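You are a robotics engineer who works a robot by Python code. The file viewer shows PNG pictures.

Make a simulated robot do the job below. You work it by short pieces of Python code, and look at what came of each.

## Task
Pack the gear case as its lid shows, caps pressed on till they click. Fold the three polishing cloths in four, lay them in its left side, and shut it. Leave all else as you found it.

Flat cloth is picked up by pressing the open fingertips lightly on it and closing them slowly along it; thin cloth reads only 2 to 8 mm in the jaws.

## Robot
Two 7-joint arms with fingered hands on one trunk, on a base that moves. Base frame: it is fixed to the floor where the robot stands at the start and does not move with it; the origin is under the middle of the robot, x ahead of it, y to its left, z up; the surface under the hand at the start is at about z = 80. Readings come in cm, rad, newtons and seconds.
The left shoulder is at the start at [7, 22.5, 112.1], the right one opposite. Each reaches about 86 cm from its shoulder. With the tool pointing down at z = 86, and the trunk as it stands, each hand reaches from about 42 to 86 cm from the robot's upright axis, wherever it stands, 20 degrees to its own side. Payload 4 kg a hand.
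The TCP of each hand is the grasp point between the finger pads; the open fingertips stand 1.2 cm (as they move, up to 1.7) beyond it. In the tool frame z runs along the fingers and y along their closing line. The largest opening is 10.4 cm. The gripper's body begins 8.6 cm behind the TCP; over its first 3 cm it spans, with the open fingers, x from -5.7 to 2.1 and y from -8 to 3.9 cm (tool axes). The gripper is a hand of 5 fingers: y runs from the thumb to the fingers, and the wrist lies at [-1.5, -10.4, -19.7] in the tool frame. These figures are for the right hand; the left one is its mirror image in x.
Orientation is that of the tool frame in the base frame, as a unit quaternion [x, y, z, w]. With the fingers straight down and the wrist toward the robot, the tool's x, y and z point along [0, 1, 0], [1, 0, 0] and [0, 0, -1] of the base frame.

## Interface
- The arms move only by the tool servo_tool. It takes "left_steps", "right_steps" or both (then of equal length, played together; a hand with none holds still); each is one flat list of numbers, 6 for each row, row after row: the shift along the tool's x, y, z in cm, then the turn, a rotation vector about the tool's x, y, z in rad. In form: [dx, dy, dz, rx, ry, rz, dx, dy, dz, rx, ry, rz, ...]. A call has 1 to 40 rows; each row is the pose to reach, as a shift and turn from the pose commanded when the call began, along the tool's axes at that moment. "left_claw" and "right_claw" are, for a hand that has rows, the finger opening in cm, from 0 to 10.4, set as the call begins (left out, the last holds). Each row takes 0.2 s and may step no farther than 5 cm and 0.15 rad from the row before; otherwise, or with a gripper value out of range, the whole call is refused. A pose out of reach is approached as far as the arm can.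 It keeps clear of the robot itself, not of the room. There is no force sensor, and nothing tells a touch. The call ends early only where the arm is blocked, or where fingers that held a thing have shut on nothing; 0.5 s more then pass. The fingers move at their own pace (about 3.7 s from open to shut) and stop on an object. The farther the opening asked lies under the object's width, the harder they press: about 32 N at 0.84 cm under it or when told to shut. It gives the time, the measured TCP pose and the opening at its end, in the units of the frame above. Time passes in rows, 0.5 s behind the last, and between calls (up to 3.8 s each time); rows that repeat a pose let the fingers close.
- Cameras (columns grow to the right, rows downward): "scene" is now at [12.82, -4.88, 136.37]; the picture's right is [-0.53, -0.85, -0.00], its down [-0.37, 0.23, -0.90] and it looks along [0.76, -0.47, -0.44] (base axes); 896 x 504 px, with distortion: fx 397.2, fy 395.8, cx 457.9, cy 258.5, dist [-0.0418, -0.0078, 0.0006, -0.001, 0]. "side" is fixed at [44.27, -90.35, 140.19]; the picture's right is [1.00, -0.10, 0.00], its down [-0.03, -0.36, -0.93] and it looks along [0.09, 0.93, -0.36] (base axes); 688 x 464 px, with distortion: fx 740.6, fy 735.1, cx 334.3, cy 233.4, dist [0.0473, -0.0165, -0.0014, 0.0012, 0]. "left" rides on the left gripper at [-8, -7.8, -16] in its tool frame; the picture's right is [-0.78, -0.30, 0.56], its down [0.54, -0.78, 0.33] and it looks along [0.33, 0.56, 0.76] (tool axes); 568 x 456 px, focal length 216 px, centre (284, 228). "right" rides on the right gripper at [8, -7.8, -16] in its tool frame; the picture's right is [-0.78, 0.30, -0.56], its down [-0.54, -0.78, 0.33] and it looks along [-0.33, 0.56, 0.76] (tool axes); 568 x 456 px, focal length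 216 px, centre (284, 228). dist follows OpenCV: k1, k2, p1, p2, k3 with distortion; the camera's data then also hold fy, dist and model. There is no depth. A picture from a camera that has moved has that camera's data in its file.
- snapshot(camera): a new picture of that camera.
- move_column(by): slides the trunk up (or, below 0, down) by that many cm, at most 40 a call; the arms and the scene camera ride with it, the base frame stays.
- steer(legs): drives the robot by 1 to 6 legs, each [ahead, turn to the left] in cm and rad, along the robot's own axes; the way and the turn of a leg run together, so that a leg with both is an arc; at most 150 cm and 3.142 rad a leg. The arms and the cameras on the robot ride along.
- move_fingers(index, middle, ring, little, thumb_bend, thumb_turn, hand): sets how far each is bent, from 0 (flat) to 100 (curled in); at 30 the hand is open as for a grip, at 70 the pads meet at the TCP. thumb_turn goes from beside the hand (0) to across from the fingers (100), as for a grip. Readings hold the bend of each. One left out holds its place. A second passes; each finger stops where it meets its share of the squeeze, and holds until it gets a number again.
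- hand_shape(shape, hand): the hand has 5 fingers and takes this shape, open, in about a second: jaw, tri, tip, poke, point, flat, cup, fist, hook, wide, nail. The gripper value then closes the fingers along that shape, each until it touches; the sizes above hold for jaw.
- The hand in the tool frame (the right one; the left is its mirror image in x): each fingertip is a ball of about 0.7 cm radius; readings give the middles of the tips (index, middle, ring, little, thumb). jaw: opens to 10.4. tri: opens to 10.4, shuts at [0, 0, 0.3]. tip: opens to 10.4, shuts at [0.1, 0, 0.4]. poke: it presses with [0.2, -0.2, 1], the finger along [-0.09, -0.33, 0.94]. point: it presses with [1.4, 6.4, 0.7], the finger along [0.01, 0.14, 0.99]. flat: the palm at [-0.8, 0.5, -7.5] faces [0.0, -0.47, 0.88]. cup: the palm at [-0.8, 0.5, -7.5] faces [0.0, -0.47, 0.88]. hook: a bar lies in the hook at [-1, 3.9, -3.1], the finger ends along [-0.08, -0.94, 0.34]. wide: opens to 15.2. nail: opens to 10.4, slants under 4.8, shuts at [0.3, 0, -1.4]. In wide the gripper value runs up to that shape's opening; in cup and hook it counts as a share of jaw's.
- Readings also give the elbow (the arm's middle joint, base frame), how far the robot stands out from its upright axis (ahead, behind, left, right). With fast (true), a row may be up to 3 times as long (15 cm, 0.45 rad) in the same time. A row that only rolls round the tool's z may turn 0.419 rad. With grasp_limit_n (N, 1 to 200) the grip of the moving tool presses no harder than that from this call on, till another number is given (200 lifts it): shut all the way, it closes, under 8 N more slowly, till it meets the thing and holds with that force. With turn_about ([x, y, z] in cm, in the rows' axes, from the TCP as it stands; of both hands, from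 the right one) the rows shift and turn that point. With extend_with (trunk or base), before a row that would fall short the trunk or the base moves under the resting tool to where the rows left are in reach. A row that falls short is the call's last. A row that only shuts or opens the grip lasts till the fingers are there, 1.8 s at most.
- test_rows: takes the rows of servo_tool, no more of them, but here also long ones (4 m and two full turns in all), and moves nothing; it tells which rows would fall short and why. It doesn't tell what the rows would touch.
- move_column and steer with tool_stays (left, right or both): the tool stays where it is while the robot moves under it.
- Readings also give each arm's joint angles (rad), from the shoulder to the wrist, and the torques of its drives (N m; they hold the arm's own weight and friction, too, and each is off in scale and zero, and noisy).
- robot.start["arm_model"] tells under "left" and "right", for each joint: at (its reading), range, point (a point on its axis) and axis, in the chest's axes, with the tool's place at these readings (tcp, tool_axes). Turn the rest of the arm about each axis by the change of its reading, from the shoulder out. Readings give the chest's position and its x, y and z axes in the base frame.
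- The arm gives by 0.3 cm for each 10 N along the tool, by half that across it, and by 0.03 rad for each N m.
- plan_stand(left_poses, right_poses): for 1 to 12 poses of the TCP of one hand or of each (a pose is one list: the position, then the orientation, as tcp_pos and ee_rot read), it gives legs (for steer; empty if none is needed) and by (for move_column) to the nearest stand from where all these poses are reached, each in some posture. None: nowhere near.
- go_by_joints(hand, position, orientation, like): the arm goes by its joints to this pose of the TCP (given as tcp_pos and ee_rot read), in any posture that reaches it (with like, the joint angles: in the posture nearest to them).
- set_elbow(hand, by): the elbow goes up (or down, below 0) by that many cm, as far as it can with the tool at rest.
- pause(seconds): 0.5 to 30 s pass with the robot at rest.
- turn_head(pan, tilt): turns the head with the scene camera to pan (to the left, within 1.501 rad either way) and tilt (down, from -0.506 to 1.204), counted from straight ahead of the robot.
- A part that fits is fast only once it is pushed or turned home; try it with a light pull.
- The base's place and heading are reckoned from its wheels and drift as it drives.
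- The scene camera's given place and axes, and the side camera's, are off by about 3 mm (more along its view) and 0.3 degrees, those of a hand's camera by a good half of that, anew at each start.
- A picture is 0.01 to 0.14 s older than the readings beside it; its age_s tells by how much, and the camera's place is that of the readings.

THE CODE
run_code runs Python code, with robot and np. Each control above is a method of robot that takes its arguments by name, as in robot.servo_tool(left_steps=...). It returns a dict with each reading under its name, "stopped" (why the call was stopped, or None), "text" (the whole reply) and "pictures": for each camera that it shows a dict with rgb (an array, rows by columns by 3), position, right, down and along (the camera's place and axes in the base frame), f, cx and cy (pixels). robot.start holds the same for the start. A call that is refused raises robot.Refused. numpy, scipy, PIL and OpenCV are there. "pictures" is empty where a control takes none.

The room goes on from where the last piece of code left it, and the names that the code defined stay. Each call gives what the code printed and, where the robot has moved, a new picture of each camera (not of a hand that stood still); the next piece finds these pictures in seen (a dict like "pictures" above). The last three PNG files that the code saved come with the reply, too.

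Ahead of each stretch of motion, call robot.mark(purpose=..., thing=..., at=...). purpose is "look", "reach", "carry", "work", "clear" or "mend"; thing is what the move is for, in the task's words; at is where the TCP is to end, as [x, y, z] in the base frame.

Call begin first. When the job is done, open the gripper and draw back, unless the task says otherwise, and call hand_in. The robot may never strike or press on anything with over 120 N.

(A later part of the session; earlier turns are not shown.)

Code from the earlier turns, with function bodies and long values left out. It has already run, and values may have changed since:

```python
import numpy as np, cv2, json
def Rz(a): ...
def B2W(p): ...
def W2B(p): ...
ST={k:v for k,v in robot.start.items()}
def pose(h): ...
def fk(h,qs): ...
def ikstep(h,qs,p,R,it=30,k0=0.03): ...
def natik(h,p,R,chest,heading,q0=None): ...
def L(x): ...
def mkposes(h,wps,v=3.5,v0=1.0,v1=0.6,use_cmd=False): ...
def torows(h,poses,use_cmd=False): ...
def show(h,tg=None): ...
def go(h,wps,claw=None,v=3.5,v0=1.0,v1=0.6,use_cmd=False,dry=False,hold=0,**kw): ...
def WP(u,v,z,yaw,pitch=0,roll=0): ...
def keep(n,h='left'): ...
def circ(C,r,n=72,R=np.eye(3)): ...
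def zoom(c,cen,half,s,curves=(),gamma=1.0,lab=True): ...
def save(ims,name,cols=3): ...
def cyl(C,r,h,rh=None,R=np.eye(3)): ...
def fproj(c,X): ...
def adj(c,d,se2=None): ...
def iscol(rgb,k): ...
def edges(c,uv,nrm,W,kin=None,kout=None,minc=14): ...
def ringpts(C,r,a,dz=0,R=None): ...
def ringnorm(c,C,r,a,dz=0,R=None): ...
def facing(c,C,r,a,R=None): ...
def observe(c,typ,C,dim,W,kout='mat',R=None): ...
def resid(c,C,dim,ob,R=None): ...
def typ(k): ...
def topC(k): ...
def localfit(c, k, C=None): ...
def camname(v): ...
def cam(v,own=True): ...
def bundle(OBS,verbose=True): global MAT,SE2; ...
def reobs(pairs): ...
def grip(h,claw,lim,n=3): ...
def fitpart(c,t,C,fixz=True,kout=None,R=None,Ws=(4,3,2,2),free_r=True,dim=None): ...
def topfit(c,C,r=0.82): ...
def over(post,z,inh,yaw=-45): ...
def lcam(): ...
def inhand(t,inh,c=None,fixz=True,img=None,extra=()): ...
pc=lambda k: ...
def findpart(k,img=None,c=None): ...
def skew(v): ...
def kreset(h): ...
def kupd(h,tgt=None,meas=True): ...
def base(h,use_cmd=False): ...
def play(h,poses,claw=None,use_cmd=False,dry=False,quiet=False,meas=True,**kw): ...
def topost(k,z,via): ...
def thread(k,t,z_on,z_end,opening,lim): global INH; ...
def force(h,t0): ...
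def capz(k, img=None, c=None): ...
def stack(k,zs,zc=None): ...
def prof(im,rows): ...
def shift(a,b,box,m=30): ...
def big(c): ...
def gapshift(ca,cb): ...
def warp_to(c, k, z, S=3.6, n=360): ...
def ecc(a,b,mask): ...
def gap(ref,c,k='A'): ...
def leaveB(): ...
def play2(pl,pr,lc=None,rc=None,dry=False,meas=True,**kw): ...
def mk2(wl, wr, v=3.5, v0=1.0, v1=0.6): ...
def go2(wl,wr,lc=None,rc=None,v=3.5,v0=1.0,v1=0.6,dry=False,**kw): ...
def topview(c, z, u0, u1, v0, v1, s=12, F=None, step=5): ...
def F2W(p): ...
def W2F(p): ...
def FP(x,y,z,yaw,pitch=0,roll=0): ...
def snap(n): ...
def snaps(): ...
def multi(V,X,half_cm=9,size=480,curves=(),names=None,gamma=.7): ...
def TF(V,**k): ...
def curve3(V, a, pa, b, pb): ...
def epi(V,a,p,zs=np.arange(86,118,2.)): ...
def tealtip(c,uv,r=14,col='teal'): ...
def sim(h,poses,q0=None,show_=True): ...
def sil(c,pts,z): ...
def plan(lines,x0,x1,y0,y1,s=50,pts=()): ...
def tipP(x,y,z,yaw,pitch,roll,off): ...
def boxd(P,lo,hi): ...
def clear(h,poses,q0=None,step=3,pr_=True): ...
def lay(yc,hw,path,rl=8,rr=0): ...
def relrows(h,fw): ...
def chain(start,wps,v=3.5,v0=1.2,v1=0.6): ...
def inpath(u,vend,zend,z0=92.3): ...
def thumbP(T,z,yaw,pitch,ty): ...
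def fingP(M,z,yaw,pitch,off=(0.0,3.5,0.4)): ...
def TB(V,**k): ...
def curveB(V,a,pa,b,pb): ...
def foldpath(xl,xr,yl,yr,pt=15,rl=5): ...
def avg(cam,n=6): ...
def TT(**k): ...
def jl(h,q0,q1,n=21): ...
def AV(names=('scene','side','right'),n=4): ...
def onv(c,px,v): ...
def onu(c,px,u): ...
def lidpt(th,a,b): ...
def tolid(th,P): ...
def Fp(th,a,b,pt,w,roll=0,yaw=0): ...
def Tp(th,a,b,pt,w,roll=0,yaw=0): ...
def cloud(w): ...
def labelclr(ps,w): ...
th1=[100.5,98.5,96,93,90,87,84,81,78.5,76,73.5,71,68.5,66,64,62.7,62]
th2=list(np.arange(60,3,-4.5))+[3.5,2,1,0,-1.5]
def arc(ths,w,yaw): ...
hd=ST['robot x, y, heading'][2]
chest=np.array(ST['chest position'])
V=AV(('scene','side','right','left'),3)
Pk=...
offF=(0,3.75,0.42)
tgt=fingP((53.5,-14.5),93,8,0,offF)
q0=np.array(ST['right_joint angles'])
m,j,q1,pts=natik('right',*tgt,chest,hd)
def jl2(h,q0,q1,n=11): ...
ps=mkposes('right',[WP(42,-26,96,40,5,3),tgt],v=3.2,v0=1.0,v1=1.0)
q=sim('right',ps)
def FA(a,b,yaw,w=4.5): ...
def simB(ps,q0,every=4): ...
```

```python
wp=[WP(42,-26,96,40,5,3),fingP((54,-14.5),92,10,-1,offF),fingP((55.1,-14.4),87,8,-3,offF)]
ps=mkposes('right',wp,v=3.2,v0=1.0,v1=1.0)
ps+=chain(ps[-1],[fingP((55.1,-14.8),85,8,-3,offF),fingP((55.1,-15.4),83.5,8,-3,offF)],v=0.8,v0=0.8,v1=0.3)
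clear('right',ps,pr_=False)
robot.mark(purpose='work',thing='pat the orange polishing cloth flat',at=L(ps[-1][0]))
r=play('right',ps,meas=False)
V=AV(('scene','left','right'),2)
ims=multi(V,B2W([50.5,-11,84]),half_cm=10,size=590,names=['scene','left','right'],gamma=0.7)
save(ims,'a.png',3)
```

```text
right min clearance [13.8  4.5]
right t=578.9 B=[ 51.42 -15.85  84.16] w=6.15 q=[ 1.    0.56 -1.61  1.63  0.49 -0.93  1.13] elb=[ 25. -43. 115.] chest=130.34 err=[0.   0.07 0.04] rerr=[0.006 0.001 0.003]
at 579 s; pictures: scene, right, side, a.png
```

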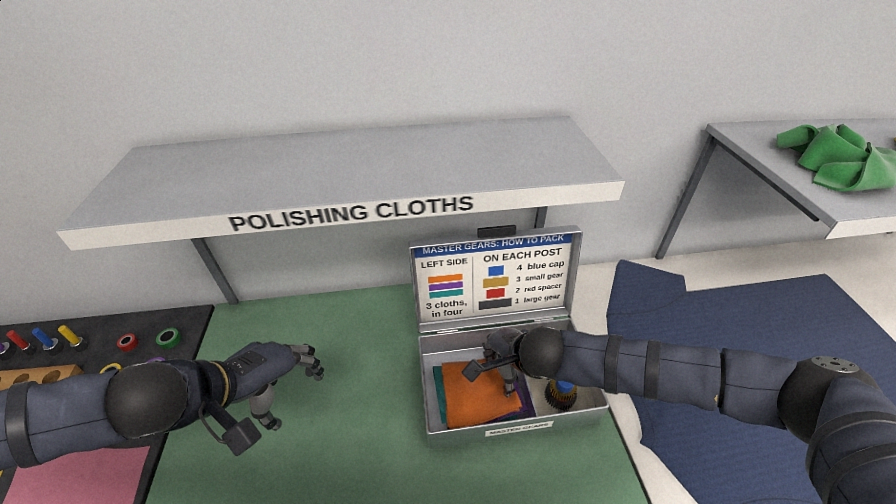

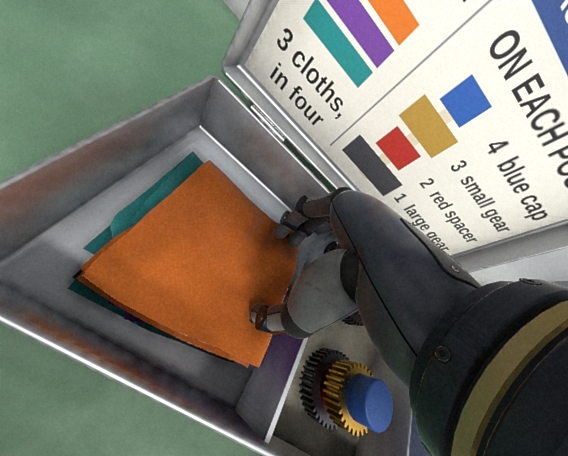

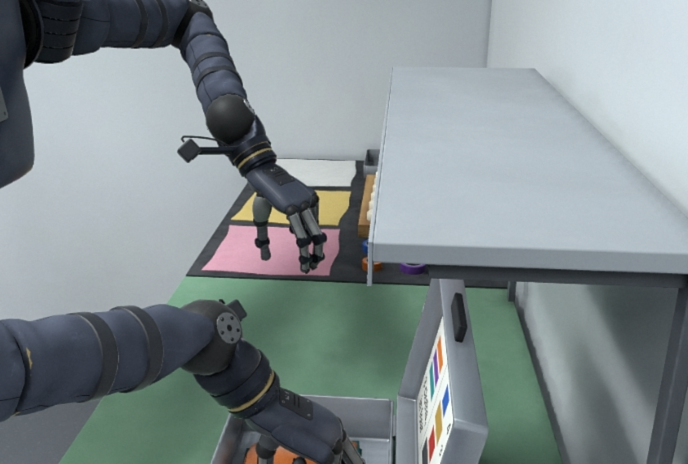

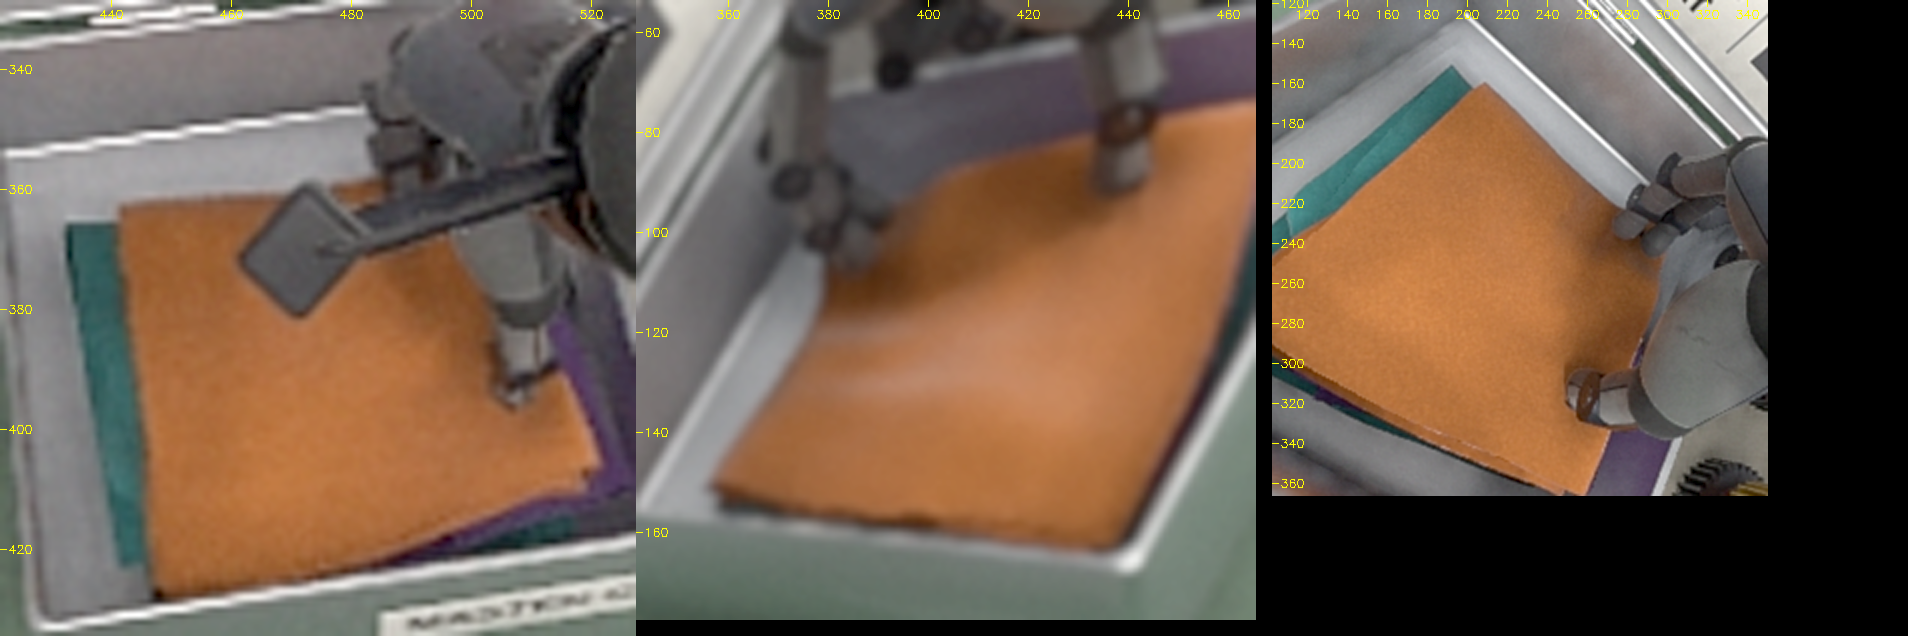

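```python
yaw=8
p1=FA(23.3,1.0,yaw)
p0,R0_=base('right')
wp=[(p0+np.array([0,0,3.0]),R0_),WP(51,-16,93,yaw,8),WP(53,-16.5,102,yaw,33),(p1[0]+B2W([-5,0,0.0]),p1[1])]
ps=mkposes('right',wp,v=3.2,v0=0.8,v1=0.7)
print(labelclr(ps,4.5).min());clear('right',ps,pr_=False)
robot.mark(purpose='reach',thing='tab of the gear case lid',at=L(FA(21.3,2.85,yaw)[0]))
r=play('right',ps[:2],meas=False,quiet=True) if False else None
r=play('right',ps,4.5)
V=AV(('scene','side','left','right'),2)
p,R=pose('right');tips=np.array(ST['right_fingertips']);X=np.array([p+R@t for t in tips[[0,1,4]]]);print(tips[[0,1,4]],[W2B(x).round(2) for x in X])
ims=multi(V,B2W([50.5,-11,84]),half_cm=10,size=590,names=['scene','left'],gamma=0.7)+multi(V,B2W([61,-17,110]),half_cm=10,size=590,names=['side'],curves=[X,Pk],gamma=0.7)
save(ims,'a.png',3)
```

```text
1.6
right min clearance [1.8 4.8]
right t=581.9 B=[ 59.54 -17.19 107.28] w=4.39 q=[ 0.95  0.75 -1.39  1.96 -0.45 -0.89  1.58] elb=[ 21. -47. 116.] chest=130.42 err=[-0.03 -0.04  0.05] rerr=[-0.003 -0.     0.003]
[[ 0.94  2.82  0.38]
 [-0.85  3.01  0.46]
 [ 0.06 -3.16  0.34]] [array([ 61.55, -15.94, 109.12]), array([ 61.99, -17.69, 109.21]), array([ 57.69, -17.4 , 104.7 ])]
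at 582 s; pictures: scene, right, side, a.png
```

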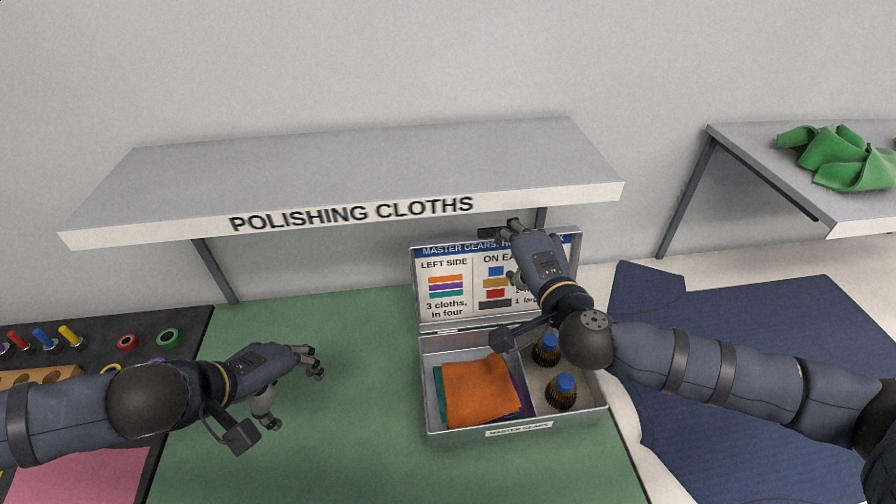

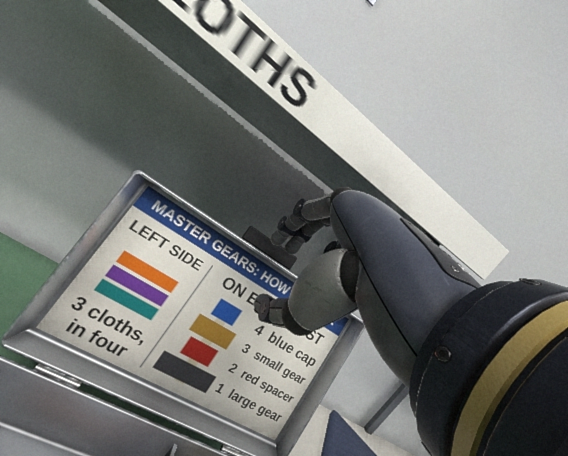

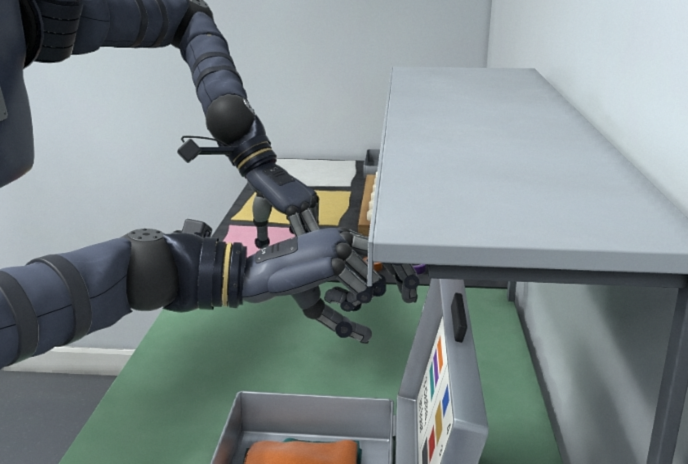

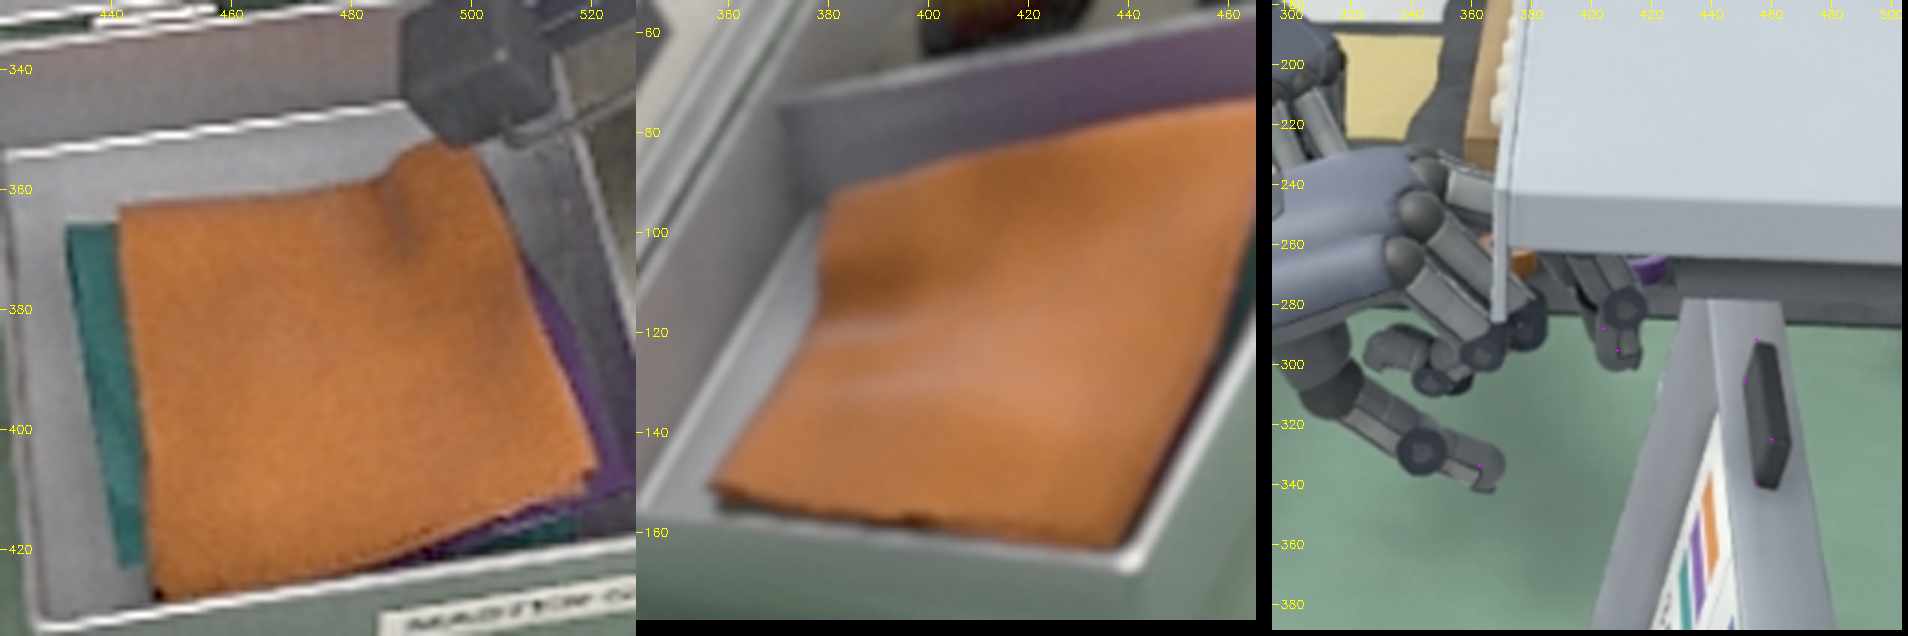

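```python
T0=np.array(ST['right_joint torques'])
ps=mkposes('right',[p1,FA(22.9,2.85,yaw),FA(21.35,2.9,yaw)],v=1.3,v0=0.8,v1=0.4)
r=play('right',ps)
force('right',T0)
V=AV(('scene','side','right'),2)
p,R=pose('right');tips=np.array(ST['right_fingertips']);X=np.array([p+R@t for t in tips[[0,1,4]]]);print([np.round(tolid(101.4,W2B(x)),2) for x in X])
ims=multi(V,B2W([65,-17,107]),half_cm=7,size=590,names=['scene','side','right'],curves=[X],gamma=0.7)
save(ims,'a.png',3)
```

```text
right t=584.0 B=[ 66.08 -17.12 104.96] w=4.42 q=[ 0.96  0.62 -1.36  1.67 -0.5  -0.73  1.64] elb=[ 24. -44. 115.] chest=130.51 err=[0.03 0.03 0.02] rerr=[ 0.005 -0.001  0.002]
force on hand [ 0.4  0.3 -1.8] dtau [ 1.64  0.18  0.1   0.39  0.15 -0.09  0.01]
[array([21.4 ,  2.83]), array([21.43,  3.11]), array([16.16, -0.21])]
at 584 s; pictures: scene, right, side, a.png
```

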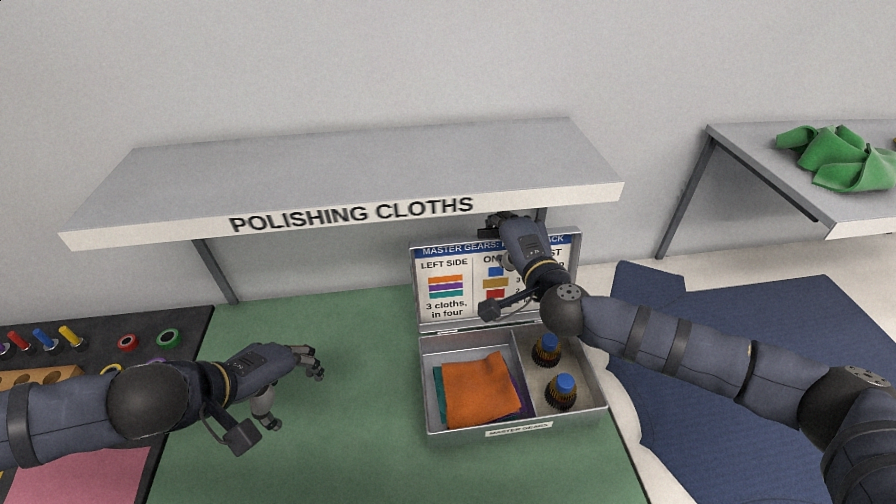

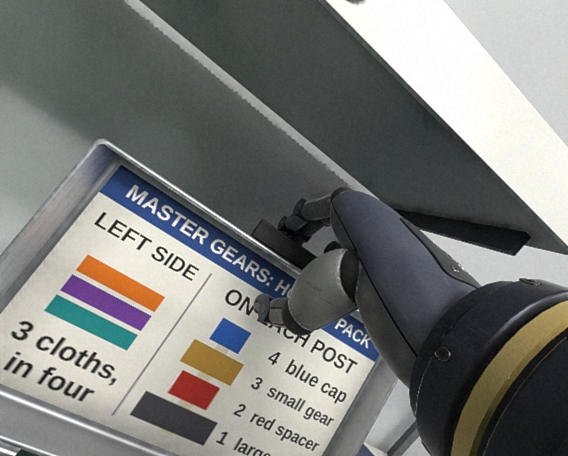

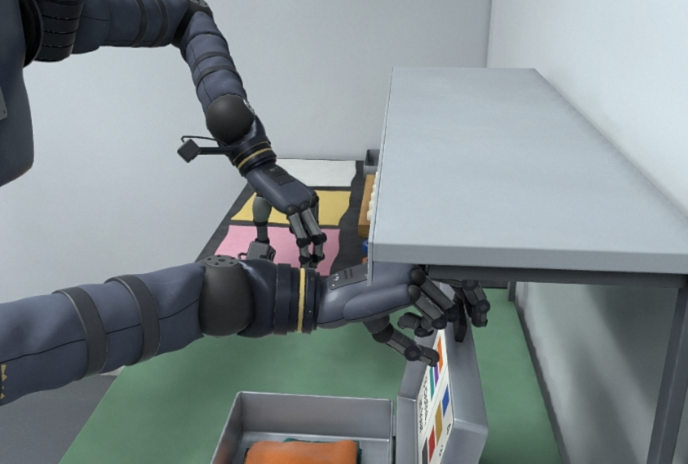

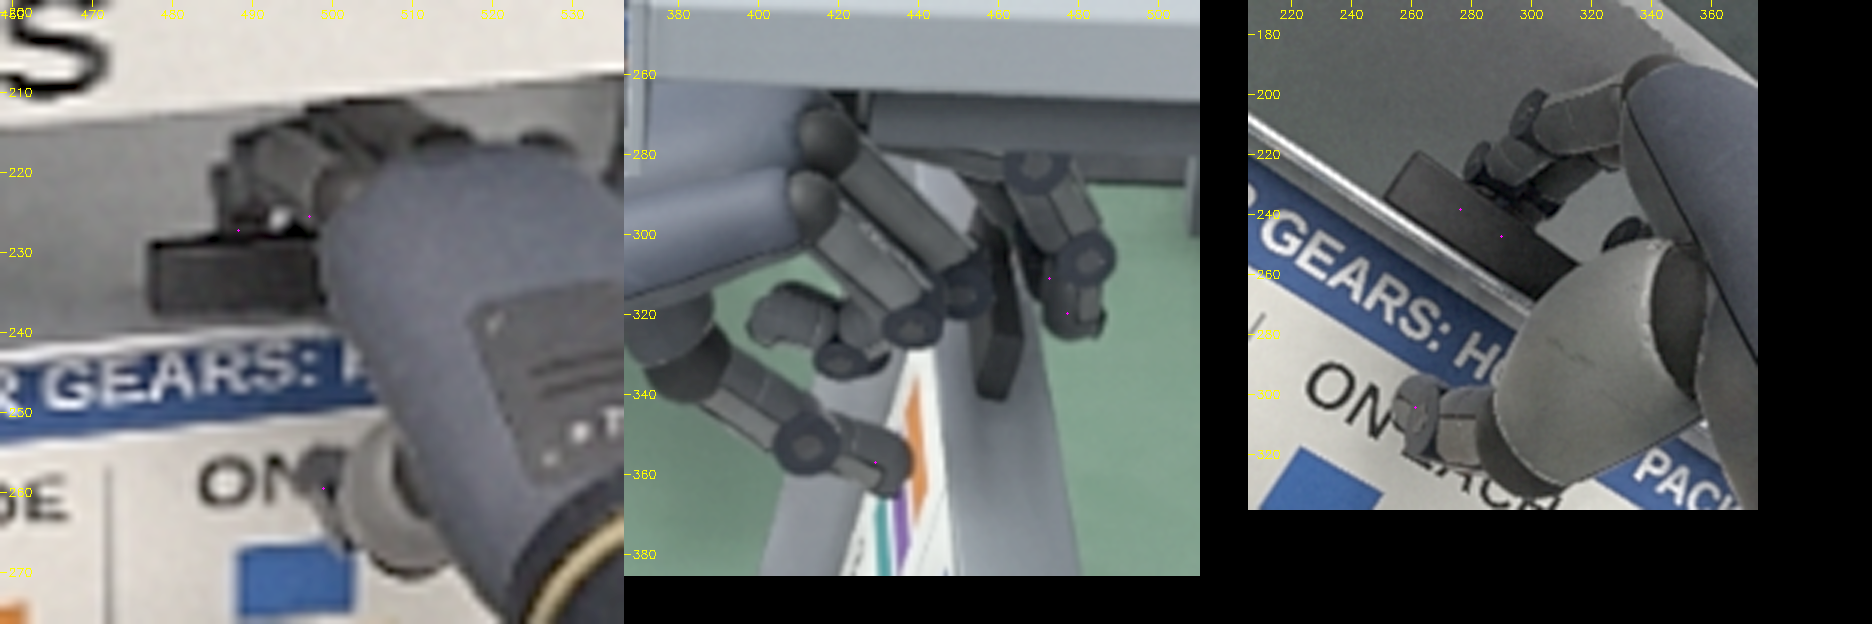

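```python
pB=arc([101.4]+th1,3.3,yaw)
robot.mark(purpose='work',thing='shut the gear case lid',at=L(arc([0],3.3,yaw)[0][0]))
r=play('right',pB,3.3,meas=False)
force('right',T0)
V=AV(('scene','side','right','left'),2)
p,R=pose('right');tips=np.array(ST['right_fingertips']);X=np.array([p+R@t for t in tips[[0,1,4]]]);print(tips[[0,1,4]],[np.round(tolid(62,W2B(x)),2) for x in X])
def tabpts(th): return np.array([B2W(lidpt(th,a,b)+np.array([0,dv,0])) for a,b in((20.1,1.05),(22,1.05),(22,1.68),(20.1,1.68)) for dv in(-3.45,3.45)])
ims=multi(V,B2W(lidpt(62,21,1.4)),half_cm=7,size=590,names=['scene','side','right'],curves=[X,tabpts(62)],gamma=0.7)
save(ims,'a.png',3)
```

```text
right t=587.9 B=[ 53.35 -17.07 106.98] w=3.2 q=[ 1.18  0.81 -1.47  2.15  0.22 -1.11  1.31] elb=[ 22. -49. 121.] chest=130.36 err=[-0.01 -0.    0.  ] rerr=[-0.     0.    -0.003]
force on hand [-5.9 -1.6  3.7] dtau [-0.5  -0.37 -0.32 -1.65  0.14  0.32  0.01]
[[ 0.99  2.26  0.41]
 [-0.86  2.29  0.45]
 [ 0.01 -2.52  0.38]] [array([21.34,  4.74]), array([21.18,  4.99]), array([21.54,  0.12])]
at 588 s; pictures: scene, right, side, a.png
```

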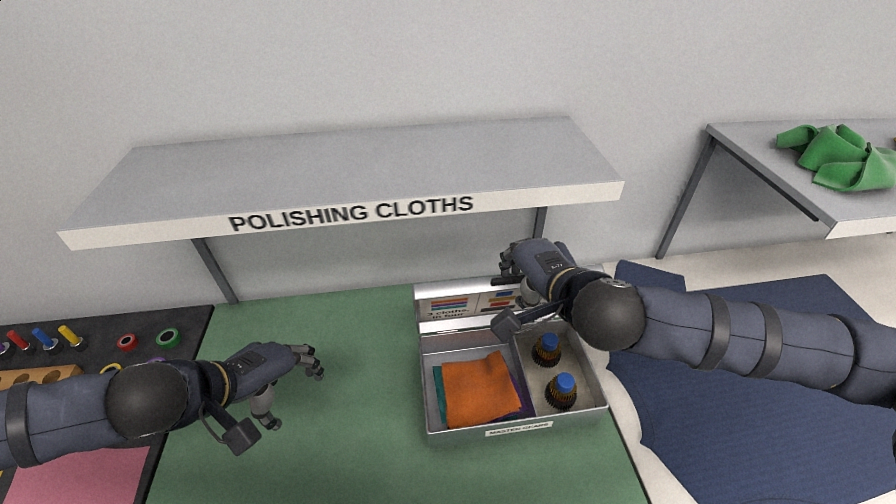

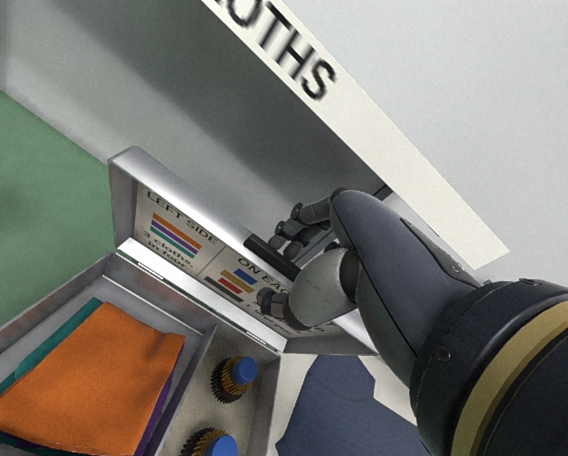

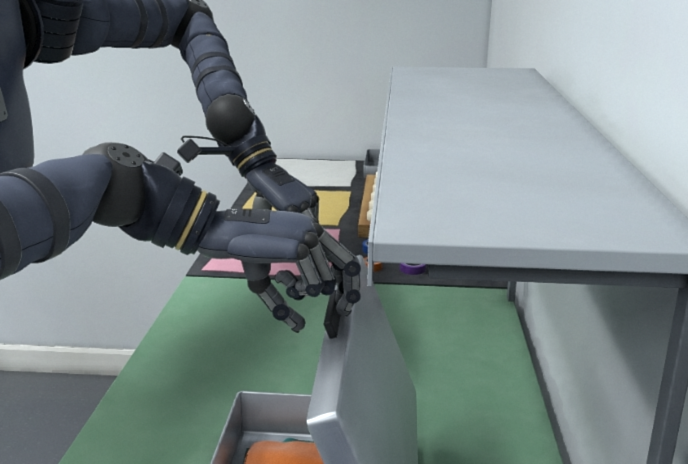

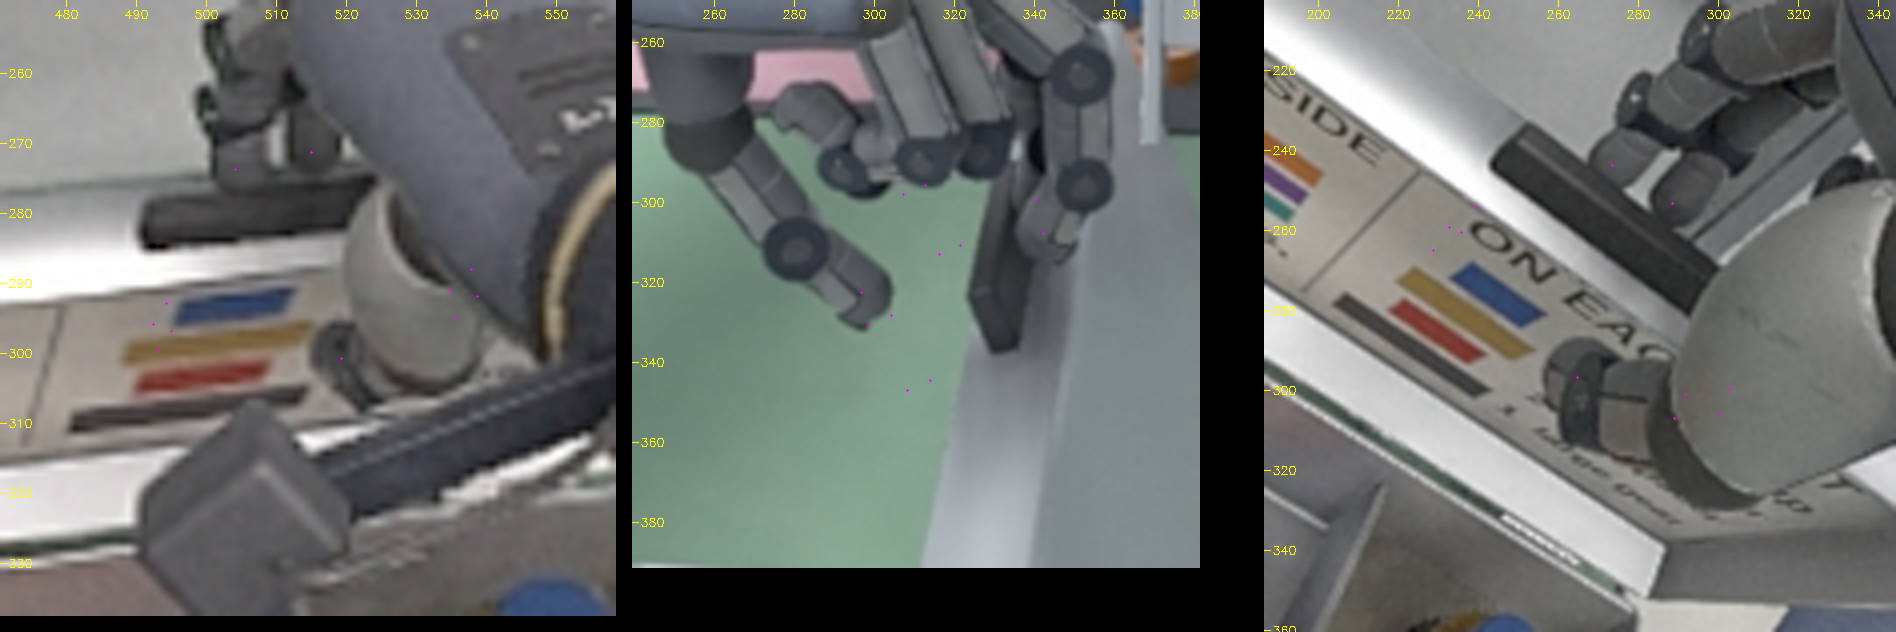

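```python
ims=multi(V,B2W(lidpt(68,21,1.4)),half_cm=4.5,size=590,names=['scene','side','right'],curves=[X,tabpts(68.3)],gamma=0.7)
save(ims,'a.png',3)
print([np.round(tolid(68.3,W2B(x)),2) for x in X])
def arc2(ths,ws,yaw):
    o=[]
    for th,w in zip(ths,ws):
        pt=np.interp(-th,[-68,-58,-45,-30,-15,0],[25,31,42,53,60,64])
        a=Fp(th,21.35,2.45,pt,w,0,yaw);sh=B2W([0,1,0])*(W2B(a[1]@np.array([0,w/2+0.7,0]))[1]);o.append((a[0]+sh,a[1]))
    return o
th3=[67,64.5,61.5,58,54,50,46,42,38,34,30,26,22,18,14.5,11.5,9,6.8,5,3.4,2,1,0.2]
ws=[2.9,2.3,1.7]+[1.4]*20
pC=arc2(th3,ws,yaw)
simB(pC,ST['right_joint angles'],4)
for th,w,(p_,R_) in list(zip(th3,ws,pC))[::3]+[(th3[-1],1.4,pC[-1])]: print(th,'T',np.round(tolid(th,W2B(p_+R_@np.array([0,-w/2-.8,.38]))),2),'wrist',W2B(p_+R_@np.array([-1.5,-10.4,-19.7])).round(1),'cam',W2B(p_+R_@np.array([8,-7.8,-16])).round(1))
play('right',pC,dry=True)
```

```text
[array([21.73,  2.37]), array([21.6 ,  2.63]), array([21.42, -2.24])]
   0 [ 1.15  0.81 -1.47  2.16  0.19 -1.1   1.32] e 0.0 dq 0.04 elb [ 22. -49. 121.]
   4 [ 0.95  0.88 -1.48  2.27 -0.21 -1.11  1.45] e 0.0 dq 0.16 elb [ 18. -50. 117.]
   8 [ 0.64  0.92 -1.51  2.25 -0.85 -1.1   1.7 ] e 0.0 dq 0.15 elb [ 13. -50. 113.]
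   12 [ 0.42  0.88 -1.55  2.07 -1.33 -1.15  1.97] e 0.0 dq 0.09 elb [  9. -48. 110.]
   16 [ 0.32  0.8  -1.55  1.86 -1.57 -1.22  2.15] e 0.0 dq 0.04 elb [  8. -47. 107.]
   20 [ 0.28  0.75 -1.54  1.73 -1.66 -1.25  2.24] e 0.0 dq 0.03 elb [  7. -45. 106.]
   22 [ 0.26  0.74 -1.53  1.7  -1.68 -1.26  2.27] e 0.0 dq 0.02 elb [  7. -45. 106.]
67 T [21.18 -1.91] wrist [ 35.6 -21.1 119.8] cam [ 38.1 -11.1 117.6]
58 T [21.43 -0.43] wrist [ 31.9 -21.2 117.1] cam [ 34.7 -11.2 115.2]
46 T [21.52 -0.43] wrist [ 26.5 -21.5 110.9] cam [ 29.5 -11.4 109.9]
34 T [21.67 -0.42] wrist [ 22.4 -21.6 104.3] cam [ 25.5 -11.6 104. ]
22 T [21.94 -0.38] wrist [ 19.5 -21.7  97.9] cam [ 22.7 -11.6  98.1]
11.5 T [22.25 -0.3 ] wrist [ 17.9 -21.7  92.6] cam [ 21.1 -11.7  93.1]
5 T [22.48 -0.22] wrist [ 17.3 -21.7  89.6] cam [ 20.5 -11.7  90.2]
1 T [22.61 -0.16] wrist [ 17.1 -21.7  87.6] cam [ 20.2 -11.7  88.3]
0.2 T [22.64 -0.14] wrist [ 17.1 -21.7  87.3] cam [ 20.2 -11.7  88. ]
23 rows every row is in reach
at 588 s; pictures: scene, side, a.png
```

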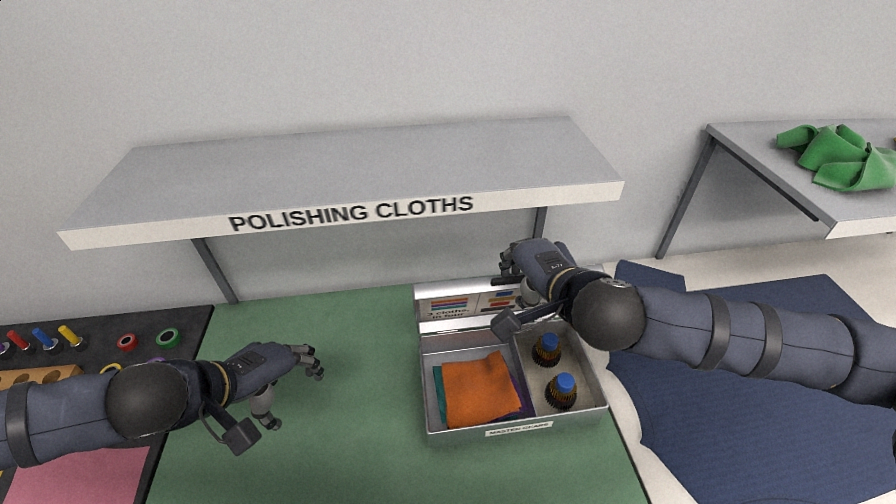

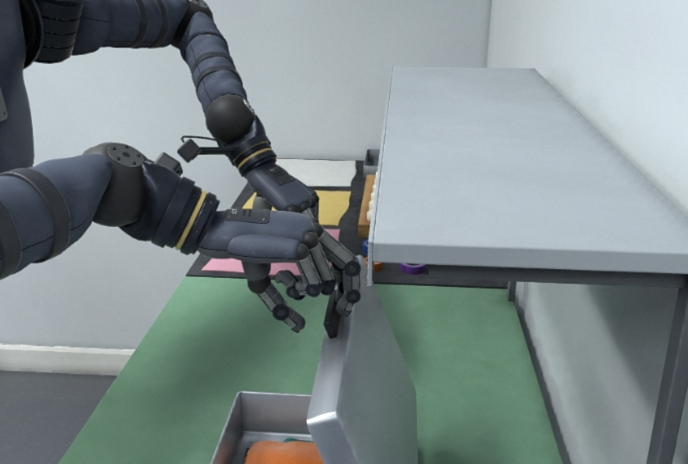

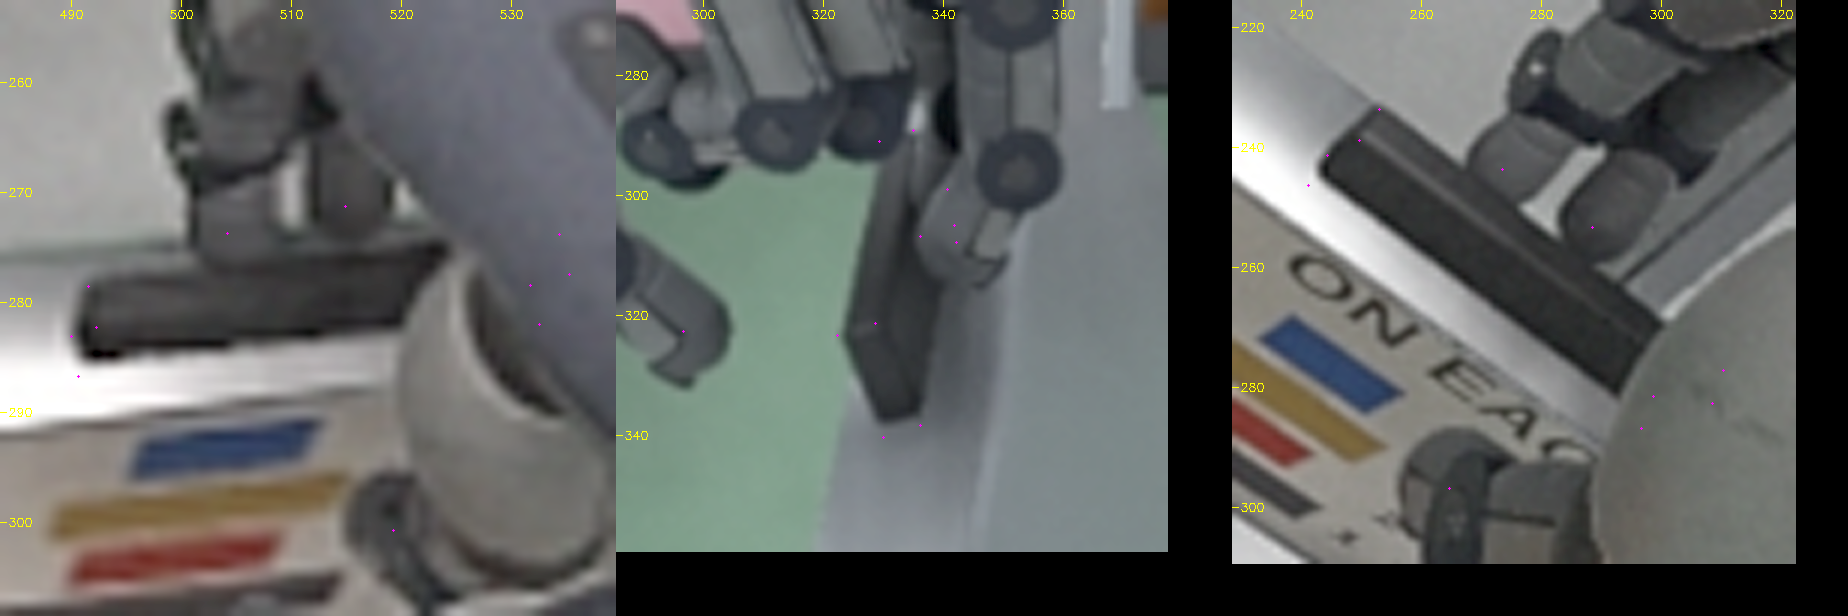

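```python
def arc2(ths,ws,yaw,fa=21.45):
    o=[]
    for th,w in zip(ths,ws):
        pt=np.interp(-th,[-68,-58,-45,-30,-15,0],[25,31,42,54,62,65])
        a=Fp(th,fa,2.45,pt,w,0,yaw);sh=B2W([0,1,0])*(W2B(a[1]@np.array([0,w/2+0.7,0]))[1]);o.append((a[0]+sh,a[1]))
    return o
th3=[67,64.5,61.5,58,54,50,46,42,38,34,30.5,27,24.5,22.8,22]
pC=arc2(th3,[2.9,2.3,1.7]+[1.4]*12,yaw)
r=play('right',pC,1.4,meas=False)
T1=np.array(ST['right_joint torques'])
V=AV(('scene','side','right','left'),2)
p,R=pose('right');tips=np.array(ST['right_fingertips']);X=np.array([p+R@t for t in tips[[0,1,4]]]);print(tips[[0,1,4]],[np.round(tolid(22,W2B(x)),2) for x in X])
ims=multi(V,B2W(lidpt(22,21,1.4)),half_cm=5,size=590,names=['scene','side','right'],curves=[X,tabpts(22)],gamma=0.7)
save(ims,'a.png',3)
```

```text
right t=591.4 B=[ 41.17 -16.98  95.77] w=1.33 q=[ 0.52  0.87 -1.68  2.05 -1.34 -1.24  2.01] elb=[ 11. -49. 110.] chest=130.4 err=[-0.03  0.12 -0.07] rerr=[ 0.001 -0.001  0.003]
[[ 0.82  1.44  0.51]
 [-0.9   1.44  0.34]
 [-0.03 -1.59  0.3 ]] [array([21.47,  2.36]), array([21.41,  2.48]), array([22.05, -0.54])]
at 591 s; pictures: scene, right, side, a.png
```

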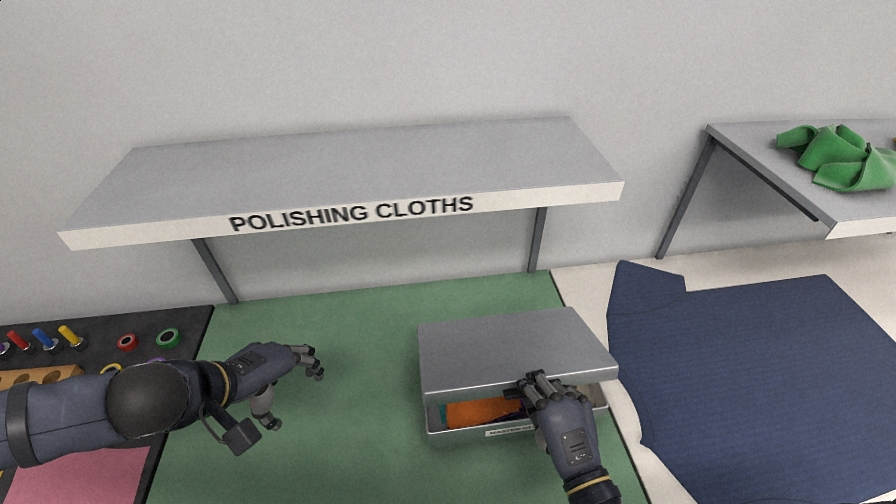

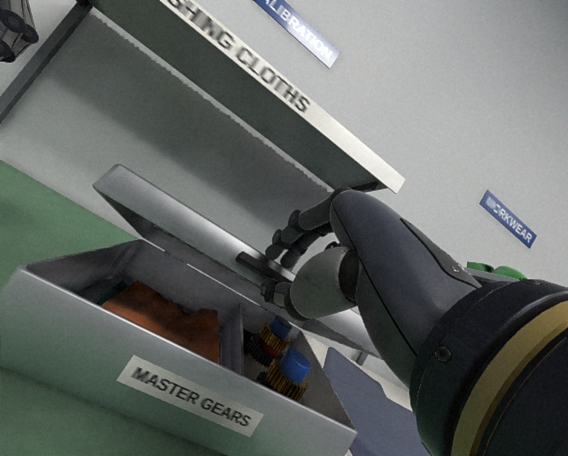

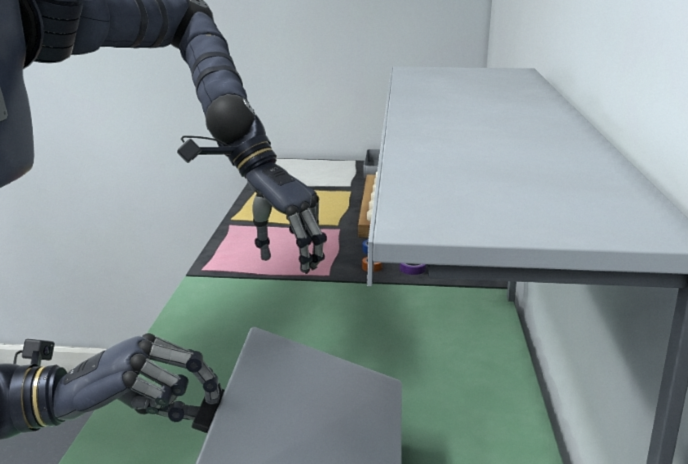

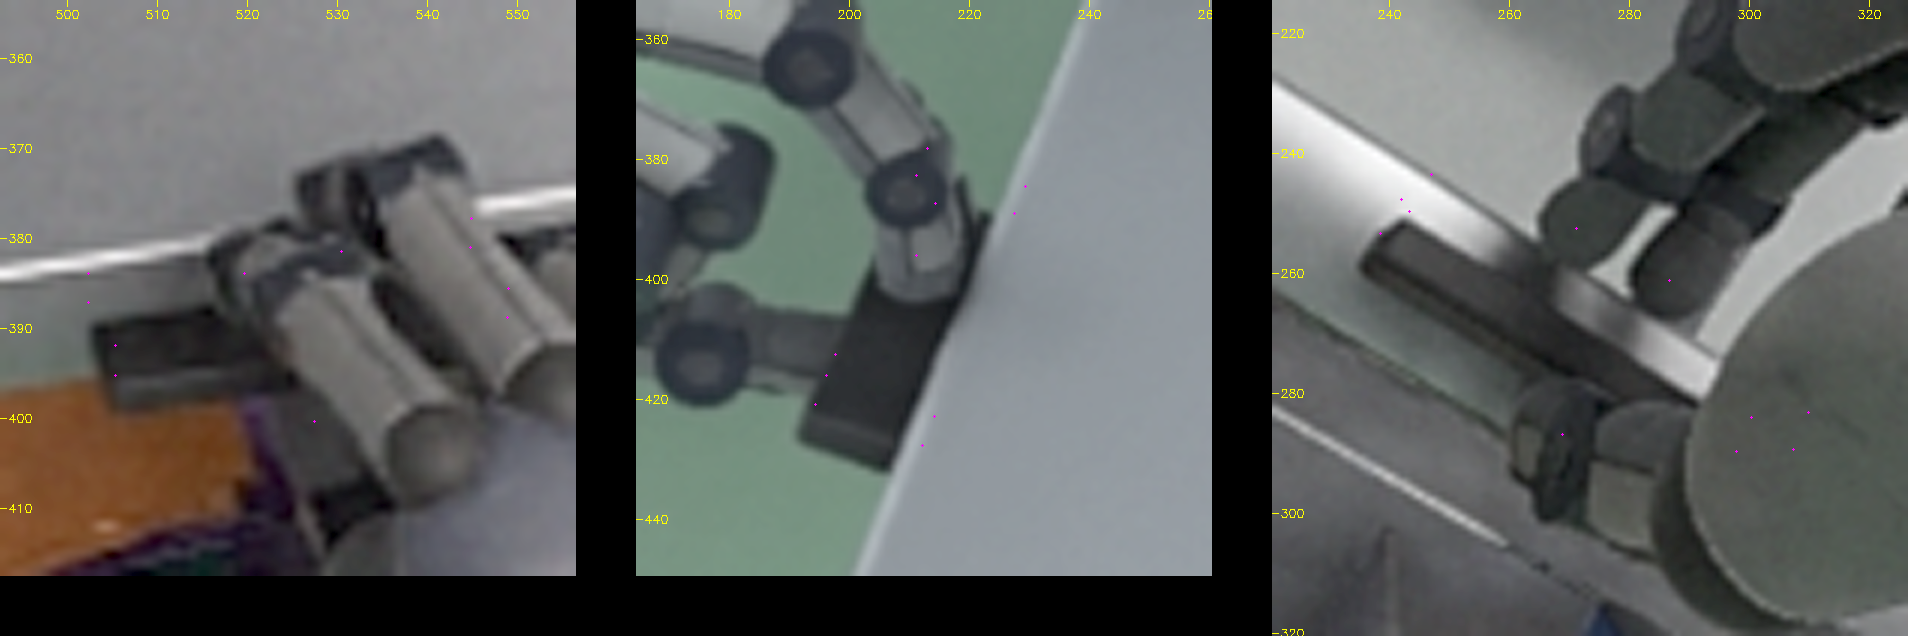

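```python
th4=[19.2,17.6,15.7,13.6,11.4,9.2,7.2,5.3,3.7,2.3,1.2,0.3,-0.5,-1.1]
ws=[1.7,2.3,2.9]+[3.3]*11
pD=[]
for i,(th,w) in enumerate(zip(th4,ws)):
    a=np.interp(i,[0,1,4],[22.0,21.95,21.65]);pt=np.interp(-th,[-20,0],[58,56])
    p_,R_=Tp(th,a,0.25,pt,w,0,yaw);sh=B2W([0,1,0])*(W2B(R_@np.array([0,w/2+0.7,0]))[1]);pD.append((p_-sh*0.0+B2W([0,1,0])*0.0,R_))
print(W2B(base('right')[0]).round(2),[W2B(x[0]).round(2) for x in pD[:4]],W2B(pD[-1][0]).round(2))
r=play('right',pD,3.3,meas=False)
T1=np.array(ST['right_joint torques'])
V=AV(('scene','side','right','left'),2)
p,R=pose('right');tips=np.array(ST['right_fingertips']);X=np.array([p+R@t for t in tips[[0,1,4]]]);print([W2B(x).round(2) for x in X])
ims=multi(V,B2W(lidpt(0,21,1.0)),half_cm=6,size=590,names=['scene','left','right'],curves=[X,tabpts(0)],gamma=0.7)
save(ims,'a.png',3)
```

```text
[ 41.2  -17.1   95.84] [array([ 41.1 , -16.97,  95.51]), array([ 41.11, -16.95,  95.17]), array([ 41.16, -16.93,  94.7 ]), array([ 41.16, -16.91,  94.07])] [ 40.64 -16.9   88.52]
right t=594.6 B=[ 40.68 -16.8   88.58] w=3.16 q=[ 0.47  0.77 -1.72  1.82 -1.41 -1.25  2.15] elb=[ 11. -46. 108.] chest=130.36 err=[0.04 0.11 0.06] rerr=[ 0.002 -0.007  0.004]
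[array([ 42.19, -15.76,  90.44]), array([ 42.45, -17.43,  90.29]), array([ 39.59, -16.92,  86.39])]
at 595 s; pictures: scene, right, side, a.png
```

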